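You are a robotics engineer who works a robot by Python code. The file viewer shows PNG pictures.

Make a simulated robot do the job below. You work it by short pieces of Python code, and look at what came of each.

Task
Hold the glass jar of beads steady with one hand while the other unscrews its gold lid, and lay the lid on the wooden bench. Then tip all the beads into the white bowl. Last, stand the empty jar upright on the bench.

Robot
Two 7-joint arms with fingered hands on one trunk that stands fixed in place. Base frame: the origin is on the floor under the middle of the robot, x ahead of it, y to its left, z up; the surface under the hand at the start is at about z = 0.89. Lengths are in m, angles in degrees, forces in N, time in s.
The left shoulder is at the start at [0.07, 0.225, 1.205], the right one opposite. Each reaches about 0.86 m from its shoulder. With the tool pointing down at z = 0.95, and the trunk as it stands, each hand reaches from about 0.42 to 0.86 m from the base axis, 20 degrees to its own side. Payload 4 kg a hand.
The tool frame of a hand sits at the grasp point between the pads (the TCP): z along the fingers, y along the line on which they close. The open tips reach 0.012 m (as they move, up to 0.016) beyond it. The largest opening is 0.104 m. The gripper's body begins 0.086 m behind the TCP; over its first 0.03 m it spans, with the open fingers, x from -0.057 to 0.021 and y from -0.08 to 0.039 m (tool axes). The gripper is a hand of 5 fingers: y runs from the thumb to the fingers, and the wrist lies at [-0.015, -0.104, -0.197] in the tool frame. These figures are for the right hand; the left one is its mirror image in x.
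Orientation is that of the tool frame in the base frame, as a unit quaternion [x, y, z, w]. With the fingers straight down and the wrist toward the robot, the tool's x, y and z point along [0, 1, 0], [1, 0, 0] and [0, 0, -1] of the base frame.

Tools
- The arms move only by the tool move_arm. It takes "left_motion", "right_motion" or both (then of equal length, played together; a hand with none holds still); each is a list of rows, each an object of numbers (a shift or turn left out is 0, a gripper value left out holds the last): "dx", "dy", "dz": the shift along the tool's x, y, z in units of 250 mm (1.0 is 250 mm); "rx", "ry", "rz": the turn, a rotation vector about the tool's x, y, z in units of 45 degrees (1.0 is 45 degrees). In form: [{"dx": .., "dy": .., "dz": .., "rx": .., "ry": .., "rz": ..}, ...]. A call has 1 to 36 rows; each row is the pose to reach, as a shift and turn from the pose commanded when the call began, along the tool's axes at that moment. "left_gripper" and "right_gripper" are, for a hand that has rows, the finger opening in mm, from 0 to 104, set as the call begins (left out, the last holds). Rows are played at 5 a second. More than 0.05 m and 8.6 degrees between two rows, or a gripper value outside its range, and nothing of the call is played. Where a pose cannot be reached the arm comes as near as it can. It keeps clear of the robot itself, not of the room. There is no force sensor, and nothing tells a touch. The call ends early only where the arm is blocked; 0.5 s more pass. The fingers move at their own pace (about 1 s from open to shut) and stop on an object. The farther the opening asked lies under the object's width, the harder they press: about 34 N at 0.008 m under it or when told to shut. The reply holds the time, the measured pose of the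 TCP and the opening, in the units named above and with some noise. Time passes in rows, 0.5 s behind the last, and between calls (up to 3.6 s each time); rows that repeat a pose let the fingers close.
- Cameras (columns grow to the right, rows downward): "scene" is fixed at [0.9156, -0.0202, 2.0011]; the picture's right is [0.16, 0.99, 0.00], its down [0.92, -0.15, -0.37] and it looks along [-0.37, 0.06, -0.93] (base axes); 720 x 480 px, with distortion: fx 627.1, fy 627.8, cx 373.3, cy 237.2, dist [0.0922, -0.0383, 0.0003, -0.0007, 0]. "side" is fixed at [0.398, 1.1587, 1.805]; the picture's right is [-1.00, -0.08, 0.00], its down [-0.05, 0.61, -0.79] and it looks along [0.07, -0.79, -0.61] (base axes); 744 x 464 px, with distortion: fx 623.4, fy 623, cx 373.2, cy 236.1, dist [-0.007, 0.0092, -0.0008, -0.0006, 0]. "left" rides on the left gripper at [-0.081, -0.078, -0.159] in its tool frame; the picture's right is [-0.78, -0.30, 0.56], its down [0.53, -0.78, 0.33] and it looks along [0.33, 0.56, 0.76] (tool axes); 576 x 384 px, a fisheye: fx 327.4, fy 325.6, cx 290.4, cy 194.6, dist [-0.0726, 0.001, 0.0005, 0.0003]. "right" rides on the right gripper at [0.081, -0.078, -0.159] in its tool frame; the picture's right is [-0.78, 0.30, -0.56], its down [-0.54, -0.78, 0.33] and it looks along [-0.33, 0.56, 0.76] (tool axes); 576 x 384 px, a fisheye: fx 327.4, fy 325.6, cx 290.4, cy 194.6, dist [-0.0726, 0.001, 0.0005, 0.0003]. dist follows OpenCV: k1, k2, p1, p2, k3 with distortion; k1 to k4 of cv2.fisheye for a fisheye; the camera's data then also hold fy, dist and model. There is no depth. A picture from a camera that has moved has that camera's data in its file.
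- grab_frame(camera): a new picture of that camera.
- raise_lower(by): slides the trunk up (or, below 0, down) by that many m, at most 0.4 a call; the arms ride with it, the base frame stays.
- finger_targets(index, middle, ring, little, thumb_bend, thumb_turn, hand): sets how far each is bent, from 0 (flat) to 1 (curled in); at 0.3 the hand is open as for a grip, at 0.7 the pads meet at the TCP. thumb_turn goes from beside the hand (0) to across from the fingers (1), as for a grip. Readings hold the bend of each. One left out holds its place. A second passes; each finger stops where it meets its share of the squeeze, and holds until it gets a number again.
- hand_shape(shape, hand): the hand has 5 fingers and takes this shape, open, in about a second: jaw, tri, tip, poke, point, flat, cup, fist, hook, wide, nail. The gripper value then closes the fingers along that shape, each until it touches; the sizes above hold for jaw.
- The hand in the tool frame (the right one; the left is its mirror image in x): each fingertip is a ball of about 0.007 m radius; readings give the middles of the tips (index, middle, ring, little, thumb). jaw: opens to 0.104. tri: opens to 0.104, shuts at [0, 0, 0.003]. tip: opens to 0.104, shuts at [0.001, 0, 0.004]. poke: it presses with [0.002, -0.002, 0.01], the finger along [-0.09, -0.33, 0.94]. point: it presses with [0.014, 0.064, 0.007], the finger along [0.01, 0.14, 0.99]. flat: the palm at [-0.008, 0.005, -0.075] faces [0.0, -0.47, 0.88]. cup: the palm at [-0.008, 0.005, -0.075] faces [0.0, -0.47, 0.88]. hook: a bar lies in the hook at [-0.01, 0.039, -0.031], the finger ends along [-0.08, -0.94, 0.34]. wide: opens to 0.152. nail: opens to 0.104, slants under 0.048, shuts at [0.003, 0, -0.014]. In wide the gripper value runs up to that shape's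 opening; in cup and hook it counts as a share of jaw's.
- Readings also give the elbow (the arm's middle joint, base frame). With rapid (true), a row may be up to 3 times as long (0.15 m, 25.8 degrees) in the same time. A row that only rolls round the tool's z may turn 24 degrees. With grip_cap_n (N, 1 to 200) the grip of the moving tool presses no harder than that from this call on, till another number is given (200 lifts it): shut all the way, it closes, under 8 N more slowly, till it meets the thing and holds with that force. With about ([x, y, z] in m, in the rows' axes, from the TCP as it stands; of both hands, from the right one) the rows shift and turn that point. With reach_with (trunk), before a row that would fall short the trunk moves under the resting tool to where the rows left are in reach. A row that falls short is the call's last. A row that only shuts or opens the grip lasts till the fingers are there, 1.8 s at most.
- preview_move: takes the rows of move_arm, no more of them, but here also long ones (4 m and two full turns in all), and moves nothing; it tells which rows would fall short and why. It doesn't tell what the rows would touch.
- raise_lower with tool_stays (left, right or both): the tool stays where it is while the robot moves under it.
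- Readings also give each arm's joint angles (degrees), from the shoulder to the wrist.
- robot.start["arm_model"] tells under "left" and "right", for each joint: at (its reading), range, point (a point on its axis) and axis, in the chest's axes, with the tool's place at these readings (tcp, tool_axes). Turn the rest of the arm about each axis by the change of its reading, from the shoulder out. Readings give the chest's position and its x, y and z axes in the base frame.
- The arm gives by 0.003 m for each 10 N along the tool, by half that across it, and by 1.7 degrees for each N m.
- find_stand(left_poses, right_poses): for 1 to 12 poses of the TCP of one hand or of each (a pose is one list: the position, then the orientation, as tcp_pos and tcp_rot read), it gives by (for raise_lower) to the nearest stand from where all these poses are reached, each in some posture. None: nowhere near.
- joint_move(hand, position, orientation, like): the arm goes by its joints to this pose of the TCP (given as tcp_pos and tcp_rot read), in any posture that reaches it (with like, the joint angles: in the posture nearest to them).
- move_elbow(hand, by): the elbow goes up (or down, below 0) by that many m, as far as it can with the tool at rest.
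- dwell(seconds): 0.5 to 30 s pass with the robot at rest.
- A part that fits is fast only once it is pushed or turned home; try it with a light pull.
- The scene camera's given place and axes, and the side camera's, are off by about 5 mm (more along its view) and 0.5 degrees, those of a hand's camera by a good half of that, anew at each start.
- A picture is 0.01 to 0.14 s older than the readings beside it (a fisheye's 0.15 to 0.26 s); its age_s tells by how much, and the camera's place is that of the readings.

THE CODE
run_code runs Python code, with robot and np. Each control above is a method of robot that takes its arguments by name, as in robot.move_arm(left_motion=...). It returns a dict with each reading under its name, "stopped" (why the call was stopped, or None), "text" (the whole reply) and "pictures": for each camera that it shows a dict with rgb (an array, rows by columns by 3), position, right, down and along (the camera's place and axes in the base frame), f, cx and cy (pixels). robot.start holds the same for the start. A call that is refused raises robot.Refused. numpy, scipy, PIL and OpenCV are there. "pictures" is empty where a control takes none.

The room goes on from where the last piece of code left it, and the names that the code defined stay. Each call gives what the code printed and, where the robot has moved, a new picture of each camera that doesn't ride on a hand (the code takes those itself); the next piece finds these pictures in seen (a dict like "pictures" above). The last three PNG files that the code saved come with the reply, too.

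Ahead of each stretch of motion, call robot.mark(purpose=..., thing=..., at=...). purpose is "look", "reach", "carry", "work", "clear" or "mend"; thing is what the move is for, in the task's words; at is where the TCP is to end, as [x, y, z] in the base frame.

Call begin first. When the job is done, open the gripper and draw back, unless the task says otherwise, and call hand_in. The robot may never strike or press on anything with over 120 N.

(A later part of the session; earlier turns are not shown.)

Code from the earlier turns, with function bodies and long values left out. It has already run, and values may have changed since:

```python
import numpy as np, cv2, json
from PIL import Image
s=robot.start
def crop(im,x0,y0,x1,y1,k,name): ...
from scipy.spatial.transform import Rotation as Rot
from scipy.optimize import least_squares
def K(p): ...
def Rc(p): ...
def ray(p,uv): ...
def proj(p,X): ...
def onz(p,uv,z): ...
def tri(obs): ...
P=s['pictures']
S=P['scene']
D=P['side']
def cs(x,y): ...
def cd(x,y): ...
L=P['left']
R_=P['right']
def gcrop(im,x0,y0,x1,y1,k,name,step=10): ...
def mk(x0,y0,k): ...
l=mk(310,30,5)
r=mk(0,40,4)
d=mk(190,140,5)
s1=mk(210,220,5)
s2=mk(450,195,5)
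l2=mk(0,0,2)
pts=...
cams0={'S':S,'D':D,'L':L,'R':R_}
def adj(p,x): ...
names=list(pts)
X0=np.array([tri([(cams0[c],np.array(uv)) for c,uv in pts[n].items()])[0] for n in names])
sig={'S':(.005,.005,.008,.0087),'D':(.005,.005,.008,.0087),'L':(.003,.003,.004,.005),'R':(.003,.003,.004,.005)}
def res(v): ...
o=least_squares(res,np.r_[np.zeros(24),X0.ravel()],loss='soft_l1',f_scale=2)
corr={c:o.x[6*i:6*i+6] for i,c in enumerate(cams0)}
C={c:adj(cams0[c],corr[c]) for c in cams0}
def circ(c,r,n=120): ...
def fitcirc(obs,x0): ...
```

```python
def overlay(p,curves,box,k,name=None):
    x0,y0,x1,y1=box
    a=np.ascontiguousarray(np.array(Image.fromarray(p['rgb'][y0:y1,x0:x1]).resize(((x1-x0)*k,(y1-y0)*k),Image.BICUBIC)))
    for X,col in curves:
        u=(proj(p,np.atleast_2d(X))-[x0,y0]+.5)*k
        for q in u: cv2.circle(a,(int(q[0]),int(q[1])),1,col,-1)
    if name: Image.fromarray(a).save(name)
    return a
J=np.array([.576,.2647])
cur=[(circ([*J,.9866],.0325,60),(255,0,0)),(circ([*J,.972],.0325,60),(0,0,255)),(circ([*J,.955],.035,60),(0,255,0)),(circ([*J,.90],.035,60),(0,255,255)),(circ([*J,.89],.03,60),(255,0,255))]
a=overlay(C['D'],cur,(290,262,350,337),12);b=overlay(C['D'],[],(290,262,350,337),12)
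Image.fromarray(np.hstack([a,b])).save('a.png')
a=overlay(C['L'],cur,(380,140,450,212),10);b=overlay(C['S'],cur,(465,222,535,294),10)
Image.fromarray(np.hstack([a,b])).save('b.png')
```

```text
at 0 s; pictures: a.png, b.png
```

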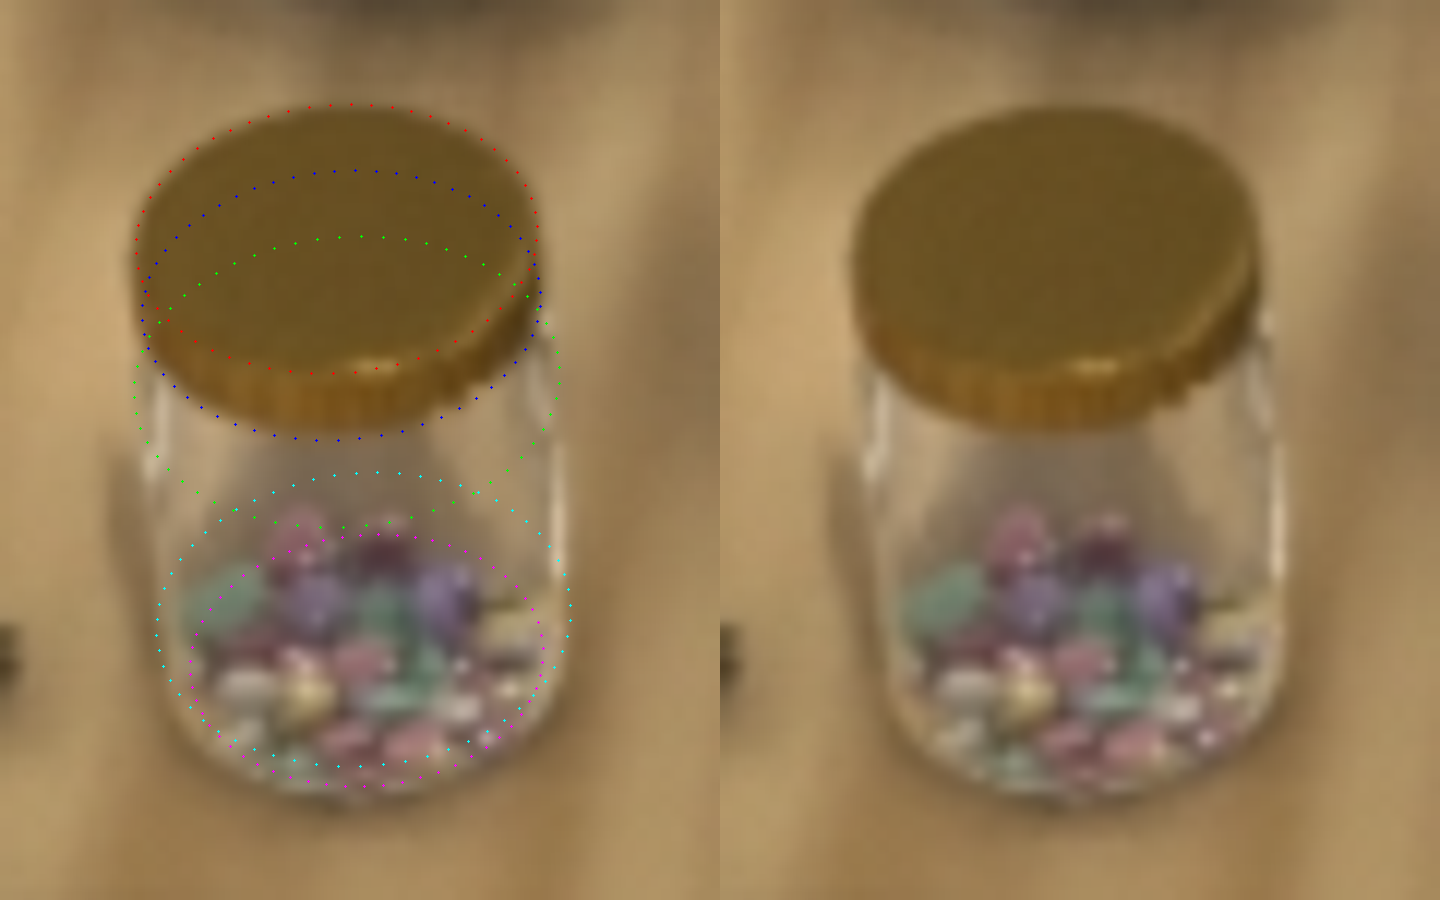

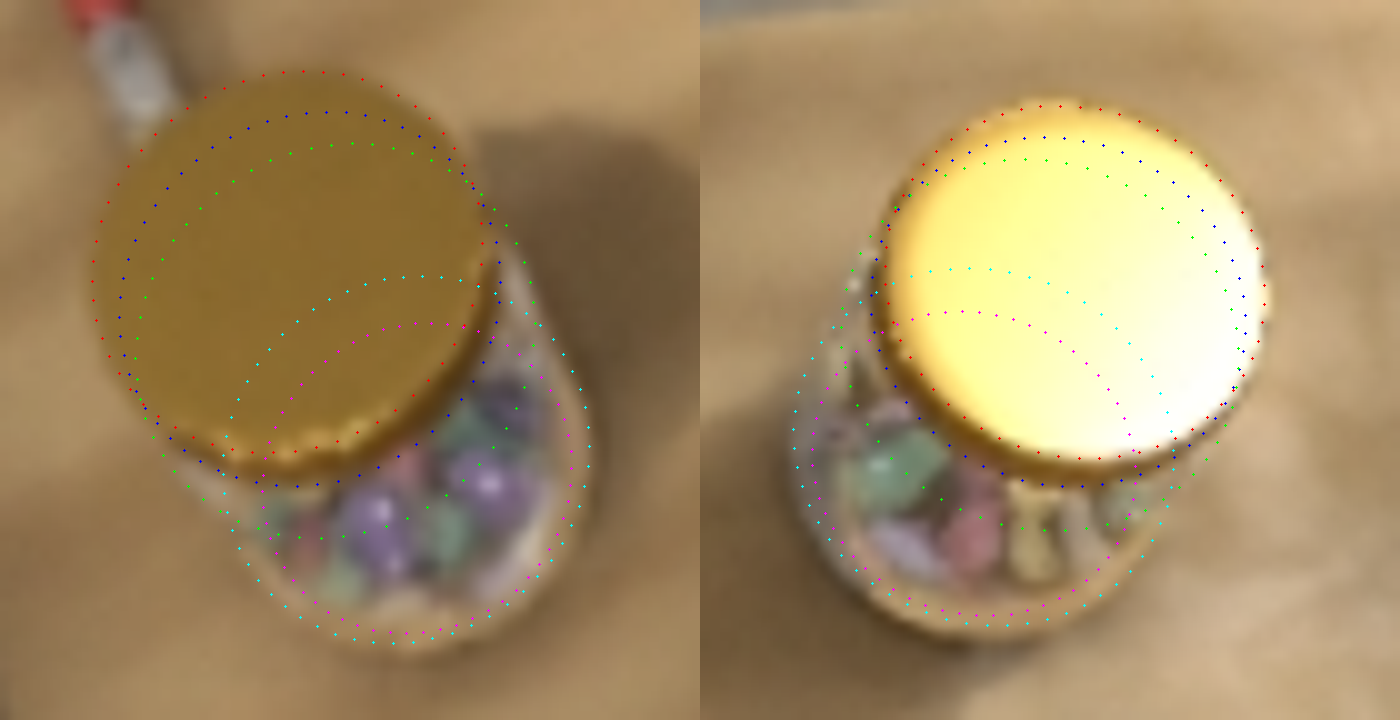

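```python
AM=s['arm_model']; CH=np.array([0,0,1.2053])
def fk(h,q,ch=CH,pts=False):
    m=AM[h]; Rm=np.eye(3); t=np.zeros(3); out=[]
    for i in range(7):
        p=np.array(m['point'][i]); a=np.array(m['axis'][i]); a=a/np.linalg.norm(a)
        out.append(Rm@p+t+ch)
        Ri=Rot.from_rotvec(a*np.radians(q[i]-m['at'][i])).as_matrix()
        t=Rm@(p-Ri@p)+t; Rm=Rm@Ri
    T=np.array(m['tool_axes']).T; u,_,vt=np.linalg.svd(T);T=u@vt
    r=(Rm@np.array(m['tcp'])+t+ch,Rm@T)
    return r+(np.array(out),) if pts else r
def ik(h,p,Rm,q0,ch=CH,w=1e-4,marg=3):
    rg=np.array(AM[h]['range']);lo=rg[:,0]+marg;hi=rg[:,1]-marg
    q0=np.clip(q0,lo+.01,hi-.01)
    def f(q):
        a,b=fk(h,q,ch)
        return np.r_[(a-p),.2*Rot.from_matrix(b@Rm.T).as_rotvec(),w*np.radians(q-q0)*10]
    o=least_squares(f,q0,bounds=(lo,hi),max_nfev=60)
    return o.x,np.linalg.norm(o.fun[:6])
Rdown=np.array([[0,1,0],[1,0,0],[0,0,-1.]]).T
def Rz(a): return Rot.from_euler('z',a,degrees=True).as_matrix()
def down(psi): return Rz(psi)@Rdown
def side(head,pitch,h='right'):
    z=np.array([np.cos(np.radians(pitch)),0,-np.sin(np.radians(pitch))])
    y=np.array([0,-1.,0]) if h=='right' else np.array([0,1.,0])
    return Rz(head)@np.array([np.cross(y,z),y,z]).T
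for h in('left','right'):
    q=np.array(AM[h]['at']);print(fk(h,q,pts=True)[2])
    q,e=ik(h,np.array([*J,.984]),down(0),q); print(h,q,e)
    for sg in(-1,1):
        qq=q.copy()
        for a in range(20,281,20):
            qq,e=ik(h,np.array([*J,.984]),down(sg*a),qq)
            print(sg*a,np.round(qq),round(e,4),fk(h,qq,pts=True)[2][3])
            if e>.01:break
```

```text
[[0.0698 0.1549 1.2054]
 [0.0698 0.2249 1.2054]
 [0.0621 0.3137 1.2485]
 [0.0604 0.5169 1.3601]
 [0.1418 0.4782 1.4062]
 [0.3042 0.3645 1.4777]
 [0.3373 0.3645 1.4338]]
left [-53.6689 132.6785  36.444  108.6095  65.6753 -40.1171  72.9526] 1.80723213603806e-05
-20 [-56. 128.  39. 105.  83. -31.  36.] 0.0 [0.2537 0.4777 1.3128]
-40 [-63. 124.  48.  98. 110. -33. -11.] 0.0 [0.2515 0.4899 1.2833]
-60 [-63. 128.  45.  88. 139. -40. -53.] 0.0 [0.2686 0.4748 1.2908]
-80 [-63. 136.  38.  78. 159. -53. -83.] 0.0 [0.2969 0.4442 1.3035]
-100 [ -63.  141.   37.   73.  161.  -64. -100.] 0.0155 [0.312  0.4237 1.3109]
20 [-55. 138.  38. 109.  64. -54.  96.] 0.0 [0.2866 0.4366 1.3376]
40 [-57. 144.  41. 106.  70. -66. 112.] 0.0 [0.3092 0.4084 1.3406]
60 [-63. 144.  49. 102.  74. -80. 124.] 0.0095 [0.3215 0.4066 1.319 ]
80 [-63. 144.  50.  99.  82. -85. 137.] 0.0305 [0.3215 0.4064 1.3193]
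[[ 0.0698 -0.1551  1.2054]
 [ 0.0698 -0.2251  1.2054]
 [ 0.158  -0.2683  1.2182]
 [ 0.3706 -0.3523  1.2568]
 [ 0.4223 -0.2784  1.3027]
 [ 0.4942 -0.1028  1.3946]
 [ 0.5273 -0.1028  1.3506]]
right [  85.6796  -20.      -89.9918   57.0177 -131.1969   75.019   -98.5875] 0.03167535075342059
-20 [  86.  -20.  -90.   58. -131.   83.  -81.] 0.0551 [ 0.3723 -0.0935  1.183 ]
20 [  86.  -20.  -90.   54. -126.   66. -119.] 0.0118 [ 0.3724 -0.0935  1.1852]
at 0 s; pictures: none, as the robot has not moved
```

```python
import time
def axes0(h):
    m=AM[h];return np.array(m['point']),np.array([np.array(a)/np.linalg.norm(a) for a in m['axis']]),np.array(m['at']),np.array(m['range'])
def rod(a,th):
    Kx=np.array([[0,-a[2],a[1]],[a[2],0,-a[0]],[-a[1],a[0],0]]);return np.eye(3)+np.sin(th)*Kx+(1-np.cos(th))*Kx@Kx
_c={h:axes0(h) for h in AM}
_T={}
for h in AM:
    T=np.array(AM[h]['tool_axes']).T;u,_,vt=np.linalg.svd(T);_T[h]=u@vt
def fkj(h,q,ch=CH):
    Pp,A,at,rg=_c[h];Rm=np.eye(3);t=np.zeros(3);ps=np.zeros((7,3));ax=np.zeros((7,3))
    for i in range(7):
        ps[i]=Rm@Pp[i]+t+ch;ax[i]=Rm@A[i];Ri=rod(A[i],np.radians(q[i]-at[i]));t=Rm@(Pp[i]-Ri@Pp[i])+t;Rm=Rm@Ri
    p=Rm@np.array(AM[h]['tcp'])+t+ch
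    Jm=np.vstack([np.cross(ax,p-ps).T,.2*ax.T])
    return p,Rm@_T[h],Jm,ps
def ik2(h,p,Rm,q0,ch=CH,n=40,cen=0.0,marg=2):
    rg=_c[h][3];lo=rg[:,0]+marg;hi=rg[:,1]-marg;q=np.clip(np.array(q0,float),lo,hi);mid=(lo+hi)/2;half=(hi-lo)/2
    for it in range(n):
        a,b,Jm,_=fkj(h,q,ch);e=np.r_[p-a,.2*Rot.from_matrix(Rm@b.T).as_rotvec()]
        if np.linalg.norm(e)<1e-4 and (cen==0 or it>n//2):break
        free=np.ones(7,bool)
        for _k in range(3):
            Jf=Jm*free;Ji=Jf.T@np.linalg.inv(Jf@Jf.T+1e-5*np.eye(6));dq=np.degrees(Ji@e)
            if cen and it<n//2:
                u=(q-mid)/half;g=-cen*u**7*free;dq+=(np.eye(7)-Ji@Jf)@g
            bad=((q<=lo+1e-6)&(dq<0))|((q>=hi-1e-6)&(dq>0))
            if not (bad&free).any():break
            free&=~bad
        dq*=min(1,20/max(np.abs(dq).max(),1e-9));q=np.clip(q+dq*free,lo,hi)
    a,b,_,_=fkj(h,q,ch);return q,np.linalg.norm(np.r_[p-a,.2*Rot.from_matrix(Rm@b.T).as_rotvec()])
rng=np.random.default_rng(0)
t0=time.time()
for psi in range(-180,180,30):
    sols=[]
    for k in range(25):
        rg=_c['left'][3];q,e=ik2('left',np.array([*J,.984]),down(psi),rng.uniform(rg[:,0],rg[:,1]),cen=15,n=50)
        if e<1e-3 and all(np.abs(q-x).max()>35 for x in sols):sols.append(q)
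    print(psi)
    for q in sols:print('   ',np.round(q),fkj('left',q)[3][3])
print(time.time()-t0)
```

```text
-180
    [  98.   20. -122.   42.  -51.  113.   18.] [0.3841 0.3208 1.2414]
    [ 99. -15. 125.  42.  46. 111. -22.] [0.3909 0.1577 1.2461]
    [  98.   20. -121.   42.  127. -113. -162.] [0.3839 0.3223 1.2389]
    [  97.  -16.  116.   42. -127. -113.  156.] [0.3907 0.1507 1.2339]
-150
    [100.  -9. 127.  43.  59. 112.   4.] [0.3949 0.1868 1.2515]
    [  95.   27. -110.   43.  -48.  108.   46.] [0.3713 0.3593 1.2237]
    [  95.   27. -111.   43.  133. -107. -134.] [0.3714 0.3589 1.2252]
-120
    [102. -11. 123.  56.  76. 107.  23.] [0.3923 0.1808 1.2631]
    [  81.   38.  -75.   56.  116. -101.  -99.] [0.3381 0.4142 1.1673]
    [ 82.  39. -79.  56. -62. 100.  80.] [0.3382 0.4153 1.1735]
-90
    [ 84.  50. -85.  72. -59.  77. 107.] [0.2957 0.4653 1.1841]
    [108. -12. 127.  72.  84.  95.  39.] [0.3827 0.1698 1.2967]
    [ 108.  -13.  126.   72.  -94.  -96. -141.] [0.3833 0.1671 1.2931]
    [-63. 142.  32.  72. -11.  60.  83.] [0.3144 0.4193 1.3133]
    [ 80.  50. -78.  72. 118. -79. -71.] [0.2954 0.4641 1.1713]
    [ 61.  42. -43.  72. -84.  95. 113.] [0.2997 0.4365 1.0973]
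-60
    [-54. 136.  28.  88. -18.  35. 113.] [0.2794 0.4459 1.3339]
    [ 80.  59. -80.  88. 106. -60. -36.] [0.2564 0.4962 1.1762]
    [ 49.  44. -28.  88.  80. -86. -35.] [0.2647 0.4474 1.0577]
    [122.  -8. 145.  88.  83.  68.  53.] [0.3563 0.191  1.3669]
    [ 59.  53. -49.  88. -89.  74. 146.] [0.258 0.479 1.109]
-30
    [ -55.  128.   37.  101.  -80.   27. -169.] [0.2537 0.4776 1.313 ]
    [  79.   62.  -80.  101. -101.   55. -169.] [0.2384 0.5077 1.1759]
    [  36.   23.   -2.  101. -138.  100.  165.] [0.2647 0.355  0.9722]
    [121. -21. 137. 101. 106.  61.  67.] [0.345  0.1194 1.3552]
    [ 50.  53. -39. 101.  67. -73.   4.] [0.2398 0.4806 1.083 ]
    [-51. 132.  30. 101. 106. -22.   8.] [0.2581 0.4646 1.3333]
    [ 116.   57. -129.  101.  -87.   35. -167.] [0.2475 0.4945 1.2765]
    [ 121.  -21.  137.  101.  -74.  -61. -113.] [0.345  0.1194 1.3552]
0
    [  83.   60.  -86.  109. -123.   66. -125.] [0.2524 0.4998 1.1858]
    [ 42. -21.  29. 109. 159. 102. 146.] [0.2929 0.1157 0.9872]
    [-50. 137.  30. 109.  66. -35.  76.] [0.27   0.4438 1.3513]
    [  96.   59. -102.  109.   59.  -60.   59.] [0.2546 0.4986 1.2199]
    [  37.   -7.   16.  109.   -7. -106.  -18.] [0.281  0.1877 0.9538]
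30
    [  36.  -10.    8.  108.  -28. -105.    9.] [0.2754 0.1715 0.9521]
    [-57. 141.  40. 108.  66. -61. 104.] [0.2978 0.4244 1.3376]
    [  89.   52.  -93.  108. -129.   85.  -91.] [0.2896 0.4718 1.1997]
    [ 65.  48. -62. 108.  40. -97.  78.] [0.2847 0.4599 1.1166]
60
    [  97.   41. -104.  100.   61.  -98.  118.] [0.329  0.4281 1.2338]
    [ 104.   40. -113.  100. -114.   93.  -59.] [0.3299 0.4209 1.2623]
    [  39.  -14.    5.  100.  130.  108. -147.] [0.2869 0.1456 0.969 ]
90
    [  47.  -21.   13.   86.  -69. -112.   57.] [0.3087 0.1127 1.0063]
    [  47.  -21.   13.   86.  110.  112. -123.] [0.3085 0.1111 1.007 ]
    [ 114.   25. -132.   86.   92.  -91.  142.] [0.3551 0.3495 1.3166]
    [ 106.   30. -118.   86.  -97.  100.  -38.] [0.3563 0.3739 1.2759]
120
    [ 106.   22. -124.   69.  -79.  105.  -21.] [0.3728 0.3351 1.2783]
    [ 106.   22. -125.   69.  102. -104.  159.] [0.3728 0.3337 1.2806]
150
    [ 102.   19. -126.   53.  -63.  110.   -4.] [0.3825 0.3157 1.2623]
    [ 106.  -21.  136.   53. -155.  -95.  135.] [0.3747 0.1196 1.2779]
    [106. -21. 137.  53.  24.  95. -45.] [0.3748 0.1206 1.2789]
10.381701469421387
at 0 s; pictures: none, as the robot has not moved
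```

```python
for dz in(0,.06,.12):
    ch=CH+[0,0,dz];print('trunk',dz)
    for head in(55,65,75,85):
        Rm=side(head,10);p=np.array([*J,.943])+.01*Rm[:,2]
        q,e=ik2('right',p,Rm,[50,0,-50,70,-90,40,-90],ch,cen=15,n=80);print(' R',head,np.round(q),round(e,4),fkj('right',q,ch)[3][3])
    q=np.array([80,50,-78,72,118,-79,-71.])
    q,e=ik2('left',np.array([*J,.984]),down(-90),q,ch,cen=15)
    for psi in(-120,-150,-180,-200):
        q,e=ik2('left',np.array([*J,.984]),down(psi),q,ch,cen=15);print(' L',psi,np.round(q),round(e,4))
    q=np.array([96,59,-102,109,59,-60,59.])
    for psi in(0,30,60,90,120,140):
        q,e=ik2('left',np.array([*J,.984]),down(psi),q,ch,cen=15);print(' L',psi,np.round(q),round(e,4))
def quat(Rm): return Rot.from_matrix(Rm).as_quat()
def row(p0,R0,p,Rm):
    dp=R0.T@(p-p0)/.25; rv=Rot.from_matrix(R0.T@Rm).as_rotvec()/(np.pi/4)
    return dict(dx=float(dp[0]),dy=float(dp[1]),dz=float(dp[2]),rx=float(rv[0]),ry=float(rv[1]),rz=float(rv[2]))
def pose(rd,h): return np.array(rd[h+'_tcp_pos']),Rot.from_quat(rd[h+'_tcp_rot']).as_matrix()
p0,R0=pose(s,'right');Rm=side(72,10)
print(robot.preview_move(right_motion=[row(p0,R0,np.array([.56,.2,1.04]),Rm),row(p0,R0,np.array([*J,.943]),Rm)])['text'])
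p0,R0=pose(s,'left')
print(robot.preview_move(left_motion=[row(p0,R0,np.array([.5,.3,1.15]),down(-75)),row(p0,R0,np.array([*J,1.05]),down(-150)),row(p0,R0,np.array([*J,.984]),down(-150))]+[row(p0,R0,np.array([*J,.984]),down(a)) for a in range(-120,150,30)])['text'])
```

```text
trunk 0
 R 55 [  18.  -21.  -31.   66. -162.    1. -121.] 0.0782 [ 0.1784 -0.0973  0.9205]
 R 65 [  20.  -21.  -32.   67. -162.    8. -119.] 0.0496 [ 0.1883 -0.097   0.9246]
 R 75 [  22.  -21.  -33.   68. -162.   14. -118.] 0.0206 [ 0.1974 -0.0968  0.9287]
 R 85 [  25.  -18.  -36.   68. -154.   19. -121.] 0.0 [ 0.2175 -0.1102  0.9329]
 L -120 [  84.   39.  -82.   56.  120.  -99. -101.] 0.0
 L -150 [  91.   28. -100.   43.  124. -110. -132.] 0.0
 L -180 [  98.   20. -121.   42.  127. -113. -162.] 0.0
 L -200 [  98.   23. -113.   55.  113. -113. -170.] 0.011
 L 0 [ 89.  60. -93. 109.  58. -64.  57.] 0.0
 L 30 [ 89.  52. -93. 108.  51. -85.  89.] 0.0
 L 60 [  99.   41. -106.  100.   62.  -97.  119.] 0.0
 L 90 [ 105.   30. -118.   86.   82. -101.  142.] 0.0
 L 120 [ 106.   22. -125.   69.  102. -104.  159.] 0.0
 L 140 [ 105.   19. -129.   58.  115. -107.  169.] 0.0
trunk 0.06
 R 55 [  18.  -21.  -31.   57. -162.   -6. -120.] 0.07 [ 0.1781 -0.0972  0.9804]
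 R 65 [  20.  -21.  -32.   57. -162.   -1. -119.] 0.0413 [ 0.1877 -0.0969  0.9844]
 R 75 [  21.  -21.  -34.   58. -162.    4. -118.] 0.0123 [ 0.1965 -0.0965  0.9884]
 R 85 [  28.  -15.  -43.   57. -137.    6. -131.] 0.0 [ 0.2311 -0.1245  0.9949]
 L -120 [  77.   37.  -79.   53.  116.  -96. -104.] 0.0
 L -150 [  84.   27.  -96.   40.  119. -107. -135.] 0.0
 L -180 [  87.   20. -107.   39.  114. -112. -162.] 0.0
 L -200 [  87.   23. -103.   52.  101. -113. -170.] 0.0101
 L 0 [ 81.  59. -94. 107.  50. -58.  61.] 0.0
 L 30 [ 79.  51. -91. 106.  43. -82.  91.] 0.0
 L 60 [  87.   41. -100.   98.   53.  -96.  119.] 0.0
 L 90 [  95.   31. -112.   84.   74. -100.  143.] 0.0
 L 120 [  97.   23. -121.   67.   95. -102.  161.] 0.0
 L 140 [  98.   18. -128.   56.  112. -103.  170.] 0.0
trunk 0.12
 R 55 [  37.  -21.  -80.   36.  -63.  -48. -165.] 0.0259 [ 0.2545 -0.0885  1.0876]
 R 65 [  44.  -17.  -95.   41.  -54.  -42. -158.] 0.0 [ 0.2856 -0.1115  1.1022]
 R 75 [  28.  -19.  -49.   43. -114.  -12. -150.] 0.0 [ 0.2272 -0.1052  1.0605]
 R 85 [  43.  -12.  -80.   39. -105.  -17. -125.] 0.0 [ 0.2888 -0.1387  1.0933]
 L -120 [  71.   34.  -77.   47.  112.  -93. -110.] 0.0
 L -150 [  77.   23.  -91.   32.  112. -105. -140.] 0.0
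 L -180 [  80.   17. -102.   31.  107. -110. -166.] 0.0
 L -200 [  76.   22.  -89.   49.   87. -113. -170.] 0.0151
 L 0 [ 74.  57. -95. 103.  43. -53.  64.] 0.0
 L 30 [ 69.  49. -88. 102.  36. -78.  92.] 0.0
 L 60 [ 74.  40. -93.  94.  44. -95. 118.] 0.0
 L 90 [  83.   30. -104.   80.   64. -101.  143.] 0.0
 L 120 [  87.   22. -113.   63.   86. -102.  161.] 0.0
 L 140 [  88.   18. -121.   51.  103. -102.  170.] 0.0
right hand would fall short: row 1, 2 (row 1: joint 5 at its end (1 is at the shoulder); short by 0.075 m and 18.0 degrees; another posture of the arm reaches the last pose; with reach_with the robot looks for a place from which the rows are in reach)
right fingertips at the last pose, as now bent (base frame): [[0.632, 0.251, 0.948], [0.633, 0.249, 0.931], [0.631, 0.242, 0.915], [0.622, 0.223, 0.904], [0.52, 0.285, 0.942]]
left hand would fall short: row 2, 3, 4, 5, 11, 12 (row 2: joint 1, 2 at its end (1 is at the shoulder); short by 0.03 m and 16.0 degrees; another posture of the arm reaches the last pose; with reach_with the robot looks for a place from which the rows are in reach)
left fingertips at the last pose, as now bent (base frame): [[0.552, 0.318, 0.982], [0.537, 0.311, 0.981], [0.521, 0.303, 0.985], [0.51, 0.293, 1.004], [0.605, 0.214, 0.983]]
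at 0 s; pictures: scene, side
```

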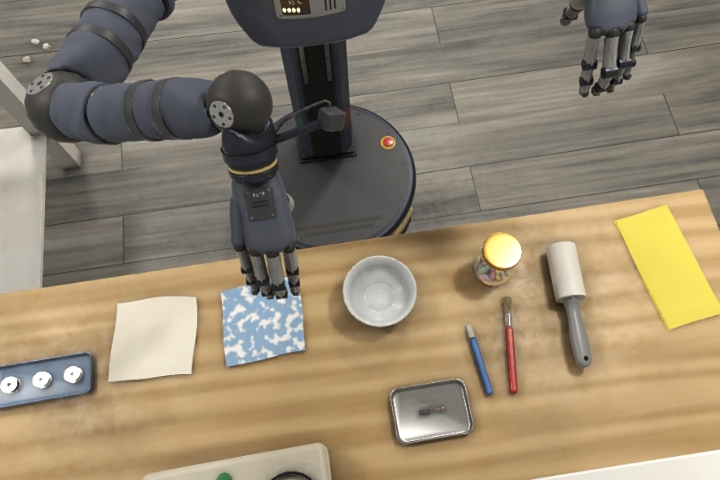

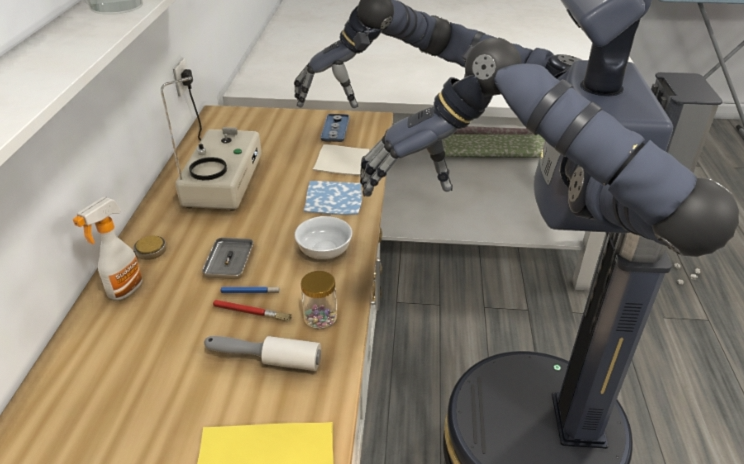

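```python
def allsol(h,p,Rm,ch=CH,n=30,thr=25):
    sols=[];rg=_c[h][3]
    for k in range(n):
        q,e=ik2(h,p,Rm,rng.uniform(rg[:,0],rg[:,1]),ch,cen=15,n=60)
        if e<1e-3 and all(np.abs(q-x).max()>thr for x in sols):sols.append(q)
    return sols
for dz in(0,.06):
  ch=CH+[0,0,dz]
  for head in(60,70,80,90):
    Rm=side(head,10);p=np.array([*J,.943])+.01*Rm[:,2]
    print(dz,head)
    for q in allsol('right',p,Rm,ch):print('   ',np.round(q),fkj('right',q,ch)[3][3],fkj('right',q,ch)[3][5])
```

```text
0 60
    [  69.  -14. -112.   67.  -16.  -64. -165.] [ 0.362  -0.1284  1.0846] [0.392  0.1549 0.9607]
    [ 35. -15. -65.  67. 132.  45. -21.] [ 0.2569 -0.1246  0.952 ] [0.3919 0.155  0.9607]
    [ 27. -19. -54.  67. -54. -38. 150.] [ 0.2202 -0.1029  0.9375] [0.392  0.1549 0.9607]
0 70
    [  77.  -12. -121.   70.  -16.  -55. -154.] [ 0.3776 -0.1391  1.1209] [0.4138 0.1246 0.9607]
    [ 40.  -9. -69.  70. 142.  36. -22.] [ 0.2829 -0.157   0.9619] [0.4138 0.1247 0.9608]
    [ 28. -15. -51.  70. -40. -27. 137.] [ 0.2279 -0.1228  0.9337] [0.4138 0.1247 0.9607]
0 80
    [ 35.  -9. -57.  69. -21. -20. 130.] [ 0.2634 -0.1562  0.9464] [0.4406 0.0986 0.9607]
    [ 49.  -3. -79.  69. 148.  28. -13.] [ 0.3209 -0.1861  0.9939] [0.4406 0.0987 0.9607]
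    [  76.   -8. -120.   69.  -27.  -43. -149.] [ 0.3826 -0.1627  1.1184] [0.4406 0.0986 0.9607]
    [ 26. -17. -41.  69.  -2. -17.  91.] [ 0.2195 -0.1176  0.9309] [0.4406 0.0987 0.9607]
0 90
    [  33.  -12.  -46.   66. -142.   16. -118.] [ 0.2543 -0.1438  0.9434] [0.4715 0.0776 0.9607]
    [ 38.  -7. -56.  66.  23. -12.  88.] [ 0.2791 -0.1663  0.9563] [0.4714 0.0777 0.9607]
    [ 33. -12. -46.  66.  37. -16.  63.] [ 0.2554 -0.145   0.9438] [0.4714 0.0777 0.9607]
    [  74.   -4. -115.   66.  -45.  -29. -141.] [ 0.382  -0.1823  1.1055] [0.4715 0.0776 0.9607]
    [ 61.  -1. -95.  66. 137.  19.  15.] [ 0.3586 -0.1987  1.0467] [0.4714 0.0777 0.9607]
    [ 45.  -4. -68.  66.  -6. -11. 130.] [ 0.3068 -0.1852  0.9784] [0.4715 0.0776 0.9607]
0.06 60
    [ 33. -16. -67.  56. 120.  41.  -7.] [ 0.247  -0.1156  1.0087] [0.3919 0.155  0.9607]
    [  62.  -17. -116.   56.  -22.  -60. -158.] [ 0.3398 -0.1112  1.1123] [0.392  0.1549 0.9607]
    [ 25. -20. -53.  56. -71. -32. 167.] [ 0.211  -0.0951  0.9962] [0.392  0.1549 0.9607]
0.06 70
    [  64.  -13. -117.   59.  -29.  -50. -154.] [ 0.3523 -0.1357  1.1188] [0.4138 0.1246 0.9607]
    [ 32. -13. -62.  59. 122.  26. -13.] [ 0.2478 -0.1346  1.0019] [0.4138 0.1247 0.9607]
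    [ 22. -21. -42.  59. -63. -14. 148.] [ 0.197  -0.0961  0.9889] [0.4138 0.1247 0.9607]
0.06 80
    [  22.  -21.  -34.   58. -153.    7. -127.] [ 0.2007 -0.0965  0.9904] [0.4406 0.0986 0.9607]
    [ 38.  -8. -67.  58. 127.  16.  -9.] [ 0.2748 -0.1585  1.0147] [0.4406 0.0987 0.9607]
    [  64.   -9. -115.   58.  -41.  -38. -147.] [ 0.3576 -0.1561  1.118 ] [0.4406 0.0986 0.9607]
    [ 27. -15. -46.  58. -25.  -7. 119.] [ 0.2259 -0.1237  0.9922] [0.4406 0.0986 0.9607]
0.06 90
    [ 39.  -8. -62.  54.  -7.  -1. 121.] [ 0.2795 -0.1597  1.0183] [0.4715 0.0776 0.9607]
    [  60.   -6. -105.   54.  -66.  -23. -135.] [ 0.351  -0.1728  1.0996] [0.4715 0.0776 0.9607]
    [  38.   -9.  -60.   54. -130.    1. -117.] [ 0.2769 -0.158   1.0165] [0.4715 0.0776 0.9607]
    [ 41.  -7. -67.  54. 104.   3.  15.] [ 0.2895 -0.1656  1.0256] [0.4714 0.0777 0.9607]
    [ 35. -11. -54.  54.  78.  -4.  28.] [ 0.2645 -0.1489  1.0093] [0.4714 0.0777 0.9607]
    [ 54.  -5. -93.  54. 108.  17.  38.] [ 0.3347 -0.1775  1.0734] [0.4714 0.0777 0.9607]
    [ 38.  -8. -61.  54.  20.  -1.  93.] [ 0.2785 -0.1591  1.0176] [0.4715 0.0777 0.9607]
at 0 s; pictures: none, as the robot has not moved
```

```python
HEAD=72
RG=side(HEAD,10); zh=Rz(HEAD)@[1,0,0]; PG=np.array([*J,.943])+.010*zh
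PRE=PG-.07*zh+[0,0,.085]
qg,e=ik2('right',PG,RG,[70,-11,-115,70,-20,-50,-152]);print('grasp',PG,np.round(qg),e)
qpre,e=ik2('right',PRE,RG,qg);print('pre',PRE,np.round(qpre),e)
q0=np.array(s['right_joint angles'])
handpts=np.array([[x,y,z] for x in(-.058,.024) for y in(-.068,.074) for z in(-.06,.011)]+[[-.06,-.1,-.197],[.081,-.078,-.159]])
for t in np.linspace(0,1,11):
    p,Rm,_,ps=fkj('right',q0+(qpre-q0)*t);print(round(t,1),p,'z',Rm[:,2],'low',(handpts@Rm.T+p)[:,2].min().round(3))
print('pour')
def tiltR(head,beta,tilt,pitch=10):
    dd=Rz(head+beta)@[1,0,0];return Rot.from_rotvec(np.cross([0,0,1],dd)*np.radians(tilt)).as_matrix()@side(head,pitch),dd
B=np.array([.5991,.0465])
for head,beta in((55,53),(55,40),(45,45),(65,40)):
    q=qpre.copy();print(head,beta)
    for tilt in(0,30,60,90,110,130,145):
        Rm,dd=tiltR(head,beta,tilt)
        lip_t=RG.T@(np.array([*J,.984])+.03*(Rz(HEAD+beta)@[1,0,0])-PG)
        lip=np.array([*B,np.interp(tilt,[0,60,90,130],[1.05,1.0,.96,.945])])-.02*dd
        q,e=ik2('right',lip-Rm@lip_t,Rm,q,cen=10);print('  ',tilt,np.round(q),round(e,4),fkj('right',q)[3][3],fkj('right',q)[3][5])
print('left')
ql,e=ik2('left',np.array([*J,1.07]),down(-160),[91,28,-100,43,124,-110,-140],cen=10);print(np.round(ql),e)
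q0=np.array(s['left_joint angles'])
for t in np.linspace(0,1,11):
    p,Rm,_,ps=fkj('left',q0+(ql-q0)*t);print(round(t,1),p,'z',Rm[:,2],'y',Rm[:,1],'elbow',ps[3])
```

```text
grasp [0.5791 0.2742 0.943 ] [  74.  -10. -117.   70.  -20.  -52. -157.] 1.4901332447088288e-05
pre [0.5575 0.2076 1.028 ] [  86.    4. -114.   96.  -12.  -59. -163.] 5.816798084013902e-06
0.0 [ 0.5988 -0.0876  1.1978] z [ 0.0008  0.0008 -1.    ] low 1.187
0.1 [ 0.5776 -0.0052  1.164 ] z [-0.0783  0.1358 -0.9876] low 1.142
0.2 [0.5419 0.0691 1.1419] z [-0.1946  0.2843 -0.9388] low 1.11
0.3 [0.5023 0.1317 1.1335] z [-0.3238  0.4333 -0.8411] low 1.091
0.4 [0.4697 0.1814 1.1366] z [-0.4331  0.5749 -0.6942] low 1.081
0.5 [0.4521 0.2186 1.1449] z [-0.4889  0.7054 -0.5133] low 1.079
0.6 [0.4531 0.2439 1.1501] z [-0.4666  0.8216 -0.3274] low 1.08
0.7 [0.4712 0.257  1.1439] z [-0.3576  0.9176 -0.1736] low 1.074
0.8 [0.5004 0.2567 1.121 ] z [-0.1725  0.9812 -0.0862] low 1.055
0.9 [0.5321 0.2408 1.0809] z [ 0.0608  0.9944 -0.0865] low 1.019
1.0 [0.5575 0.2076 1.028 ] z [ 0.3043  0.9366 -0.1736] low 0.969
pour
55 53
   0 [  93.   24. -127.  107.  -15.  -67. -151.] 0.0 [ 0.3785 -0.3435  1.2088] [ 0.4217 -0.0942  1.0284]
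   30 [ 105.   14. -143.  107.   -8.  -73. -165.] 0.0 [ 0.3861 -0.2909  1.2758] [ 0.4226 -0.097   1.0358]
   60 [ 103.   14. -145.  102.  -18.  -73. -170.] 0.0756 [ 0.3886 -0.2922  1.2615] [ 0.4433 -0.1102  1.0157]
   90 [ 103.   23. -145.   86.  -61.  -41. -170.] 0.1449 [ 0.3746 -0.3413  1.259 ] [ 0.5331 -0.1932  1.0366]
   110 [ 111.   19. -145.   84.  -77.  -22. -170.] 0.1737 [ 0.3693 -0.3229  1.3056] [ 0.5614 -0.1744  1.1118]
   130 [  60.   29.  -66.  105. -162.   49. -170.] 0.1162 [ 0.3317 -0.3665  1.0614] [ 0.4625 -0.0922  1.1257]
   145 [ 109.  -16. -145.   99. -162.   89.  -91.] 0.0383 [ 0.3728 -0.1253  1.2922] [0.3858 0.0386 1.0286]
55 40
   0 [  93.   24. -127.  109.  -16.  -68. -152.] 0.0 [ 0.377  -0.3473  1.2087] [ 0.4107 -0.0965  1.0284]
   30 [ 111.   12. -145.  112.    2.  -70. -164.] 0.0 [ 0.38   -0.2798  1.3058] [ 0.4104 -0.0931  1.0593]
   60 [ 116.   -2. -145.  114.   23.  -82. -170.] 0.0743 [ 0.3728 -0.1996  1.3352] [ 0.3765 -0.0366  1.0707]
   90 [ 120.  -21. -145.  121.   40.  -98. -170.] 0.1592 [ 0.3407 -0.0962  1.3444] [0.2928 0.0021 1.0536]
   110 [ 124.  -21. -145.  126.   40.  -98. -170.] 0.2105 [ 0.3308 -0.0962  1.3621] [ 0.2783 -0.0149  1.0669]
   130 [ 127.  -21. -145.  130.   39.  -98. -170.] 0.2697 [ 0.3223 -0.0962  1.3755] [ 0.2656 -0.0296  1.0774]
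   145 [ 130.  -21. -145.  134.   36.  -98. -170.] 0.3174 [ 0.3144 -0.0962  1.3867] [ 0.2556 -0.0418  1.0865]
45 45
   0 [  93.   18. -127.  109.   -6.  -82. -151.] 0.0 [ 0.3882 -0.3139  1.2099] [ 0.393  -0.0618  1.0284]
   30 [ 109.    6. -143.  111.   11.  -82. -163.] 0.0 [ 0.386  -0.2465  1.2994] [ 0.393  -0.0608  1.0505]
   60 [ 116.   -7. -145.  113.   31.  -89. -170.] 0.0609 [ 0.3705 -0.1721  1.3321] [ 0.3661 -0.0175  1.0627]
   90 [ 117.  -21. -145.  118.   42. -103. -170.] 0.15 [ 0.3483 -0.0962  1.3284] [0.2945 0.0094 1.0412]
   110 [ 121.  -21. -145.  124.   42. -103. -170.] 0.2048 [ 0.3398 -0.0962  1.3461] [ 0.2794 -0.0079  1.0544]
   130 [ 123.  -21. -145.  128.   42. -103. -170.] 0.2659 [ 0.3327 -0.0962  1.359 ] [ 0.2666 -0.0223  1.0645]
   145 [ 126.  -21. -145.  132.   41. -103. -170.] 0.3141 [ 0.3263 -0.0962  1.3694] [ 0.2572 -0.0337  1.0731]
65 40
   0 [  92.   30. -125.  105.  -26.  -53. -149.] 0.0 [ 0.3652 -0.3735  1.2029] [ 0.4383 -0.1271  1.0284]
   30 [ 110.   18. -144.  108.  -12.  -58. -164.] 0.0 [ 0.3748 -0.3145  1.2965] [ 0.4375 -0.1237  1.0593]
   60 [ 108.   21. -145.  101.  -27.  -47. -170.] 0.0763 [ 0.3715 -0.3331  1.2867] [ 0.4768 -0.1543  1.0555]
   90 [ 112.   20. -145.   88.  -56.  -19. -170.] 0.1407 [ 0.3671 -0.3298  1.3053] [ 0.5443 -0.1742  1.1031]
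   110 [ 111.   -3. -142.  104. -162.   80.  -64.] 0.0 [ 0.3824 -0.1936  1.3082] [ 0.4068 -0.0091  1.0595]
   130 [ 106.   -8. -140.   99. -162.   88.  -85.] 0.0 [ 0.3864 -0.169   1.2822] [0.3975 0.0253 1.04  ]
   145 [ 104.  -12. -140.   96. -162.   92.  -99.] 0.0 [ 0.384  -0.1438  1.2682] [0.3916 0.0473 1.0234]
left
[ 111.   18. -143.   40.  156. -113. -150.] 2.836123211332244e-05
0.0 [0.4088 0.3498 1.2807] z [ 0.0007 -0.0003 -1.    ] y [1.     0.0015 0.0007] elbow [0.0604 0.517  1.36  ]
0.1 [0.401  0.4102 1.2325] z [-0.1242 -0.1188 -0.9851] y [ 0.9851 -0.134  -0.1081] elbow [0.055  0.5405 1.3026]
0.2 [0.4006 0.4351 1.1694] z [-0.231  -0.2237 -0.9469] y [ 0.9205 -0.3656 -0.1382] elbow [0.0692 0.553  1.2458]
0.3 [0.41   0.4272 1.1048] z [-0.3154 -0.2875 -0.9044] y [ 0.7773 -0.6249 -0.0724] elbow [0.1013 0.5539 1.1966]
0.4 [0.4263 0.3948 1.049 ] z [-0.3732 -0.3072 -0.8754] y [ 0.5462 -0.8355  0.0603] elbow [0.1471 0.5433 1.1612]
0.5 [0.4447 0.3502 1.0071] z [-0.4009 -0.2926 -0.8681] y [ 0.2487 -0.9468  0.2042] elbow [0.2007 0.5221 1.1437]
0.6 [0.4628 0.3061 0.9803] z [-0.3968 -0.2552 -0.8817] y [-0.0718 -0.949   0.307 ] elbow [0.2555 0.4918 1.1457]
0.7 [0.4822 0.2732 0.9688] z [-0.3586 -0.203  -0.9112] y [-0.3725 -0.8639  0.3391] elbow [0.3048 0.4541 1.1665]
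0.8 [0.507  0.2572 0.9754] z [-0.2819 -0.1406 -0.9491] y [-0.626  -0.7227  0.293 ] elbow [0.3431 0.4109 1.2029]
0.9 [0.5396 0.2568 1.0066] z [-0.1623 -0.0717 -0.9841] y [-0.8187 -0.547   0.1748] elbow [0.3663 0.3639 1.2507]
1.0 [0.576  0.2647 1.07  ] z [ 0.0001  0.     -1.    ] y [-0.9397 -0.342  -0.0001] elbow [0.3721 0.3146 1.3045]
at 0 s; pictures: none, as the robot has not moved
```

```python
def margin(h,q): rg=_c[h][3];return np.min(np.minimum(q-rg[:,0],rg[:,1]-q))
def pourpose(head,beta,tilt,z=None):
    Rm,dd=tiltR(head,beta,tilt)
    lip_t=RG.T@(np.array([*J,.984])+.03*(Rz(HEAD+beta)@[1,0,0])-PG)
    lip=np.array([*B,np.interp(tilt,[0,60,90,130],[1.05,1.0,.96,.945]) if z is None else z])-.02*dd
    return lip-Rm@lip_t,Rm
for head,beta in((60,50),(80,50),(100,50),(80,30),(100,30),(115,30),(100,10)):
    print(head,beta)
    for tilt in(90,135):
        p,Rm=pourpose(head,beta,tilt)
        sols=[q for q in allsol('right',p,Rm,n=20,thr=50) if q[1]<90]
        sols.sort(key=lambda q:q[4]+q[6])
        for q in sols:print('  ',tilt,np.round(q),round(margin('right',q)),fkj('right',q)[3][3])
```

```text
60 50
   90 [ 16.  -2. -28. 105. -26. -37.  21.] 21 [ 0.1752 -0.2054  0.8927]
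   90 [  53.   27.  -78.  105.  151.   62. -101.] 13 [ 0.3142 -0.3581  1.0269]
   90 [ 55.  27. -80. 105. -28. -63.  81.] 39 [ 0.3182 -0.3595  1.0335]
   135 [ 20.   2. -43. 101. -48. -39.   4.] 25 [ 0.196  -0.2224  0.8998]
   135 [  47.   18.  -76.  101.  138.   63. -146.] 26 [ 0.306  -0.3085  0.9896]
   135 [  69.   19. -101.  101.  -31.  -76.   53.] 39 [ 0.3653 -0.3118  1.085 ]
   135 [  8. -16. -25. 101. 142.  24. 153.] 7 [ 0.1321 -0.1283  0.8955]
80 50
   90 [  17.  -12.   -8.   99. -147.   39.  136.] 11 [ 0.1835 -0.156   0.9027]
   90 [ 20.   1. -19.  99.  28. -32. -24.] 24 [ 0.2005 -0.2219  0.9017]
   90 [ 44.  29. -61.  99. -17. -27.  61.] 45 [ 0.284  -0.3716  1.0006]
   90 [  74.   33. -101.   99.  146.   40.  -73.] 18 [ 0.3441 -0.3909  1.1243]
   135 [  11.  -12.  -16.  102. -147.   28.   91.] 11 [ 0.1495 -0.1487  0.8937]
   135 [ 14.  -3. -24. 102.  21. -23. -66.] 20 [ 0.1697 -0.2015  0.8911]
   135 [  61.   29.  -89.  102.  138.   43. -126.] 26 [ 0.33   -0.368   1.0598]
   135 [  73.   28. -105.  102.  -41.  -51.   66.] 42 [ 0.3568 -0.3614  1.1142]
100 50
   90 [  28.   -1.  -11.   86. -114.   47.  120.] 22 [ 0.2436 -0.2146  0.9244]
   90 [ 35.  15. -32.  86.  78. -29. -51.] 38 [ 0.2664 -0.3006  0.9506]
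   90 [ 54.  31. -67.  86. -69.   5. 122.] 50 [ 0.3115 -0.3772  1.0387]
   90 [ 58.  32. -73.  86. -10.   2.  67.] 55 [ 0.3187 -0.3829  1.0555]
   90 [ 72.  33. -94.  86.  88.  13. -19.] 53 [ 0.3422 -0.3891  1.1147]
   135 [  21.   -0.  -17.   94.   70.  -39. -107.] 23 [ 0.2038 -0.2182  0.9032]
   135 [  22.    4.  -21.   94. -108.   34.   76.] 27 [ 0.2104 -0.2396  0.9065]
   135 [ 44.  28. -60.  94.  25.  -1. -25.] 50 [ 0.2828 -0.3669  0.996 ]
   135 [ 45.  29. -63.  94. -54.  -2.  55.] 50 [ 0.2875 -0.3711  1.004 ]
   135 [  73.   32. -102.   94.  104.   27.  -80.] 45 [ 0.3454 -0.3857  1.1186]
80 30
   90 [ 118.    3. -145.  105. -162.   56.  -49.] 2 [ 0.3697 -0.2333  1.3443]
   90 [ 42.  15. -50. 105.  -4. -69.  38.] 38 [ 0.2933 -0.2981  0.9729]
   90 [  85.   25. -103.  105.   10.  -66.   86.] 39 [ 0.3746 -0.3496  1.175 ]
   135 [ 102.   -3. -130.   97. -161.   87. -104.] 3 [ 0.3946 -0.1945  1.2587]
   135 [ 30.  -3. -49.  97. -42. -69.  -0.] 20 [ 0.2469 -0.1906  0.9284]
   135 [  51.    8.  -73.   97.  154.   83. -158.] 10 [ 0.3309 -0.2536  1.0046]
   135 [  83.    8. -108.   97.    1.  -91.   54.] 24 [ 0.3958 -0.2514  1.1572]
   135 [ 17. -19. -33.  97. 128.  53. 163.] 4 [ 0.1755 -0.109   0.9145]
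100 30
   90 [  60.   29.  -69.   99. -160.   44. -140.] 4 [ 0.3302 -0.3704  1.0626]
   90 [ 31.   2. -23.  99.  18. -59. -11.] 25 [ 0.2548 -0.2275  0.9314]
   90 [ 63.  30. -73.  99.  20. -43.  43.] 45 [ 0.3345 -0.3744  1.0752]
   135 [ 31.   7. -47. 104. -19. -53. -11.] 30 [ 0.2524 -0.2534  0.9312]
   135 [  46.   17.  -65.  103.  162.   58. -170.] 2 [ 0.3051 -0.3037  0.9868]
   135 [  78.   20. -103.  104.  -10.  -67.   46.] 40 [ 0.3782 -0.3217  1.1357]
   135 [ 21.  -5. -33. 104. 162.  47. 148.] 2 [ 0.2018 -0.1853  0.9049]
115 30
   90 [  35.    0.  -17.   90. -141.   61.  146.] 23 [ 0.2739 -0.2194  0.9454]
   90 [ 42.  15. -36.  90.  46. -49. -18.] 38 [ 0.2981 -0.2985  0.9778]
   90 [  97.   27. -119.   90.   -5.  -13.   97.] 28 [ 0.3699 -0.3614  1.2308]
   90 [ 106.   21. -134.   90.  144.   17.  -40.] 13 [ 0.3745 -0.3294  1.28  ]
   135 [ 24.   2. -31. 103.  11. -42. -50.] 25 [ 0.2199 -0.2273  0.9108]
   135 [ 48.  24. -64. 103.  -4. -40.   2.] 41 [ 0.3048 -0.3413  1.0039]
   135 [ 101.   16. -131.  103.  162.   52. -101.] 2 [ 0.3873 -0.3032  1.2544]
100 10
   90 [ 66.  19. -68.  96.  27. -79.  46.] 36 [ 0.364  -0.3155  1.0846]
   135 [ 102.   -8. -124.   85. -137.   87. -117.] 15 [ 0.3893 -0.1624  1.2626]
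   135 [ 43. -10. -53.  85. -35. -92.   1.] 13 [ 0.2975 -0.1525  0.9769]
   135 [  85.   -1. -103.   85.   21.  -98.   46.] 17 [ 0.3979 -0.2022  1.172 ]
   135 [ 31. -21. -38.  85. 128.  81. 168.] 2 [ 0.2407 -0.0954  0.9538]
at 0 s; pictures: none, as the robot has not moved
```

```python
for head in(72,78):
  RG=side(head,10); zh=Rz(head)@[1,0,0]; PG=np.array([*J,.943])+.010*zh
  PRE=PG-.075*zh+[0,0,.09]
  for seed in([32,-12,-56,70,-38,-28,140],[40,-9,-69,70,142,36,-22]):
    qg,e=ik2('right',PG,RG,seed);print('grasp',PG,np.round(qg),e,fkj('right',qg)[3][3])
    qpre,e=ik2('right',PRE,RG,qg);print('pre',PRE,np.round(qpre),e,fkj('right',qpre)[3][3])
    q0=np.array(s['right_joint angles'])
    if head==72:
      for t in np.linspace(0,1,11):
        p,Rm,_,ps=fkj('right',q0+(qpre-q0)*t);print(round(t,1),p,'z',Rm[:,2],'low',(handpts@Rm.T+p)[:,2].min().round(3))
print(robot.find_stand(right_poses=[list(map(float,np.r_[PG,quat(RG)]))])['text'])
```

```text
grasp [0.5791 0.2742 0.943 ] [ 32. -12. -56.  70. -36. -28. 140.] 9.102481602658985e-05 [ 0.2468 -0.1385  0.9399]
pre [0.5559 0.2029 1.033 ] [ 36.   2. -59.  98. -16. -45. 129.] 2.3187894597659945e-05 [ 0.2735 -0.2168  0.9451]
0.0 [ 0.5988 -0.0876  1.1978] z [ 0.0008  0.0008 -1.    ] low 1.187
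0.1 [0.5775 0.0155 1.1669] z [-0.1461  0.4826 -0.8636] low 1.115
0.2 [0.5457 0.1002 1.1663] z [-0.2637  0.8382 -0.4774] low 1.08
0.3 [0.5218 0.1579 1.1855] z [-0.2045  0.9788  0.0119] low 1.093
0.4 [0.5152 0.1896 1.2069] z [0.0678 0.924  0.3764] low 1.114
0.5 [0.5237 0.2031 1.215 ] z [0.4344 0.7812 0.4483] low 1.128
0.6 [0.5382 0.2075 1.2042] z [0.6993 0.6752 0.2348] low 1.079
0.7 [0.5506 0.209  1.1774] z [ 0.7324  0.6752 -0.0877] low 1.08
0.8 [0.5583 0.2093 1.1397] z [ 0.5668  0.7667 -0.3016] low 1.07
0.9 [0.5611 0.2076 1.0924] z [ 0.3687  0.8782 -0.3046] low 1.005
1.0 [0.5559 0.2029 1.033 ] z [ 0.3043  0.9366 -0.1736] low 0.974
grasp [0.5791 0.2742 0.943 ] [ 41.  -8. -70.  70. 144.  34. -23.] 1.827676902030223e-07 [ 0.287  -0.162   0.9642]
pre [0.5559 0.2029 1.033 ] [ 45.   7. -68.  98. 162.  48. -36.] 0.012386152389743516 [ 0.3076 -0.2464  0.9767]
0.0 [ 0.5988 -0.0876  1.1978] z [ 0.0008  0.0008 -1.    ] low 1.187
0.1 [ 0.5002 -0.0027  1.1463] z [-0.4716  0.2477 -0.8463] low 1.087
0.2 [0.3949 0.0517 1.1613] z [-0.8461  0.3468 -0.4049] low 1.071
0.3 [0.3257 0.0723 1.228 ] z [-0.9328  0.3062  0.1901] low 1.125
0.4 [0.3188 0.0674 1.3115] z [-0.667   0.1945  0.7192] low 1.206
0.5 [0.374  0.0527 1.3712] z [-0.147   0.1077  0.9832] low 1.198
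0.6 [0.4659 0.0451 1.3777] z [0.4122 0.1243 0.9026] low 1.171
0.7 [0.5564 0.0563 1.3244] z [0.7859 0.2694 0.5566] low 1.134
0.8 [0.6109 0.0895 1.2279] z [0.8514 0.5054 0.1402] low 1.087
0.9 [0.6116 0.1389 1.1191] z [ 0.6435  0.7526 -0.1396] low 1.031
1.0 [0.5622 0.1937 1.0296] z [ 0.3244  0.9305 -0.1703] low 0.97
grasp [0.5781 0.2745 0.943 ] [ 36.  -9. -59.  70. -27. -23. 137.] 1.4414247984190362e-05 [ 0.2668 -0.1573  0.9487]
pre [0.5625 0.2011 1.033 ] [ 43.   7. -63.  96.  -8. -39. 132.] 2.074948469200762e-05 [ 0.303  -0.2464  0.9721]
grasp [0.5781 0.2745 0.943 ] [ 43.  -5. -71.  70. 149.  27. -24.] 2.2894030396746617e-05 [ 0.2987 -0.1755  0.9721]
pre [0.5625 0.2011 1.033 ] [  89.    9. -117.   96.  162.   51.   22.] 0.028732586121118592 [ 0.398  -0.2618  1.1905]
by: -0.1
at 0 s; pictures: scene, side
```

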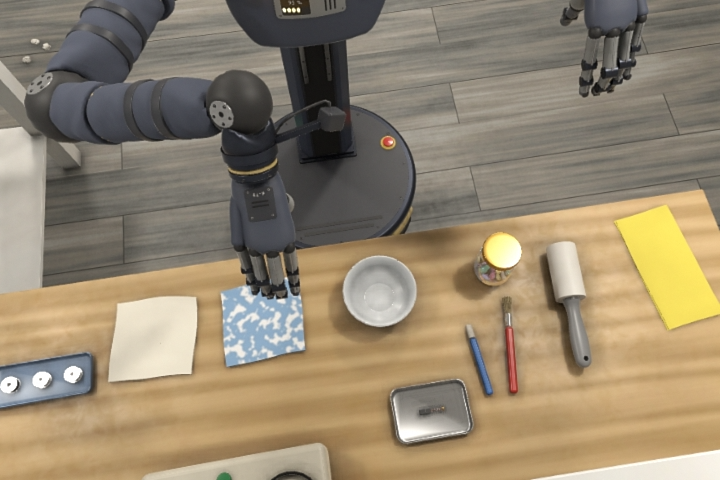

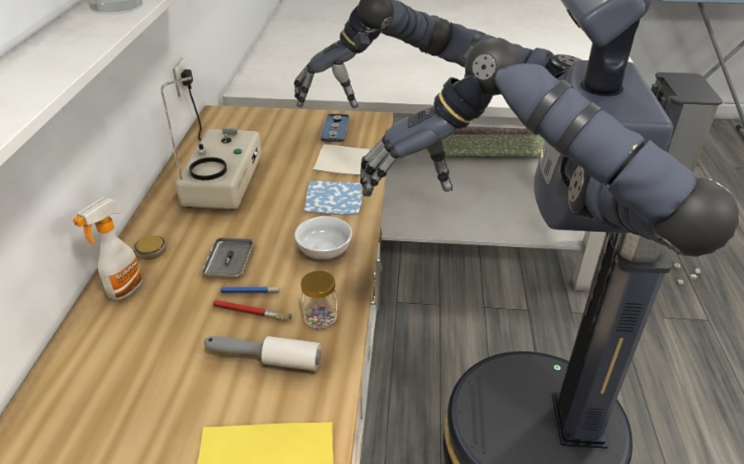

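```python
def PL(p,Rm): return list(map(float,np.r_[p,quat(Rm)]))
p0,R0=pose(s,'right')
for head in(66,72,78,84,90):
    Rm=side(head,10); zh=Rz(head)@[1,0,0]; p=np.array([*J,.943])+.010*zh
    print(head,robot.find_stand(right_poses=[PL(p,Rm)])['text'],'| pre',robot.find_stand(right_poses=[PL(p-.075*zh+[0,0,.09],Rm)])['text'],'|',robot.preview_move(right_motion=[row(p0,R0,p,Rm)])['text'].split('\n')[0])
for psi in(-170,-150,-120,0,90,130):
    print(psi,robot.find_stand(left_poses=[PL(np.array([*J,.989]),down(psi))])['text'],robot.find_stand(left_poses=[PL(np.array([*J,1.08]),down(psi))])['text'])
```

```text
66 by: -0.1 | pre by: 0.0 | right hand would fall short: row 1 (row 1: joint 5 at its end (1 is at the shoulder); short by 0.129 m and 25.0 degrees; another posture of the arm reaches the last pose; with reach_with the robot looks for a place from which the rows are in reach)
72 by: -0.1 | pre by: 0.0 | right hand would fall short: row 1 (row 1: joint 5 at its end (1 is at the shoulder); short by 0.131 m and 24.0 degrees; another posture of the arm reaches the last pose; with reach_with the robot looks for a place from which the rows are in reach)
78 by: -0.1 | pre by: 0.0 | right hand would fall short: row 1 (row 1: joint 5 at its end (1 is at the shoulder); short by 0.12 m and 22.0 degrees; another posture of the arm reaches the last pose; with reach_with the robot looks for a place from which the rows are in reach)
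84 by: -0.1 | pre by: 0.0 | right hand would fall short: row 1 (row 1: the arm would meet the robot's body; short by 0.078 m and 14.0 degrees; another posture of the arm reaches the last pose; with reach_with the robot looks for a place from which the rows are in reach)
90 by: -0.2 | pre by: 0.0 | every row is in reach
-170 by: None by: None
-150 by: None by: None
-120 by: 0.0 by: 0.0
0 by: 0.0 by: 0.0
90 by: -0.1 by: 0.0
130 by: 0.0 by: 0.0
at 0 s; pictures: scene, side
```

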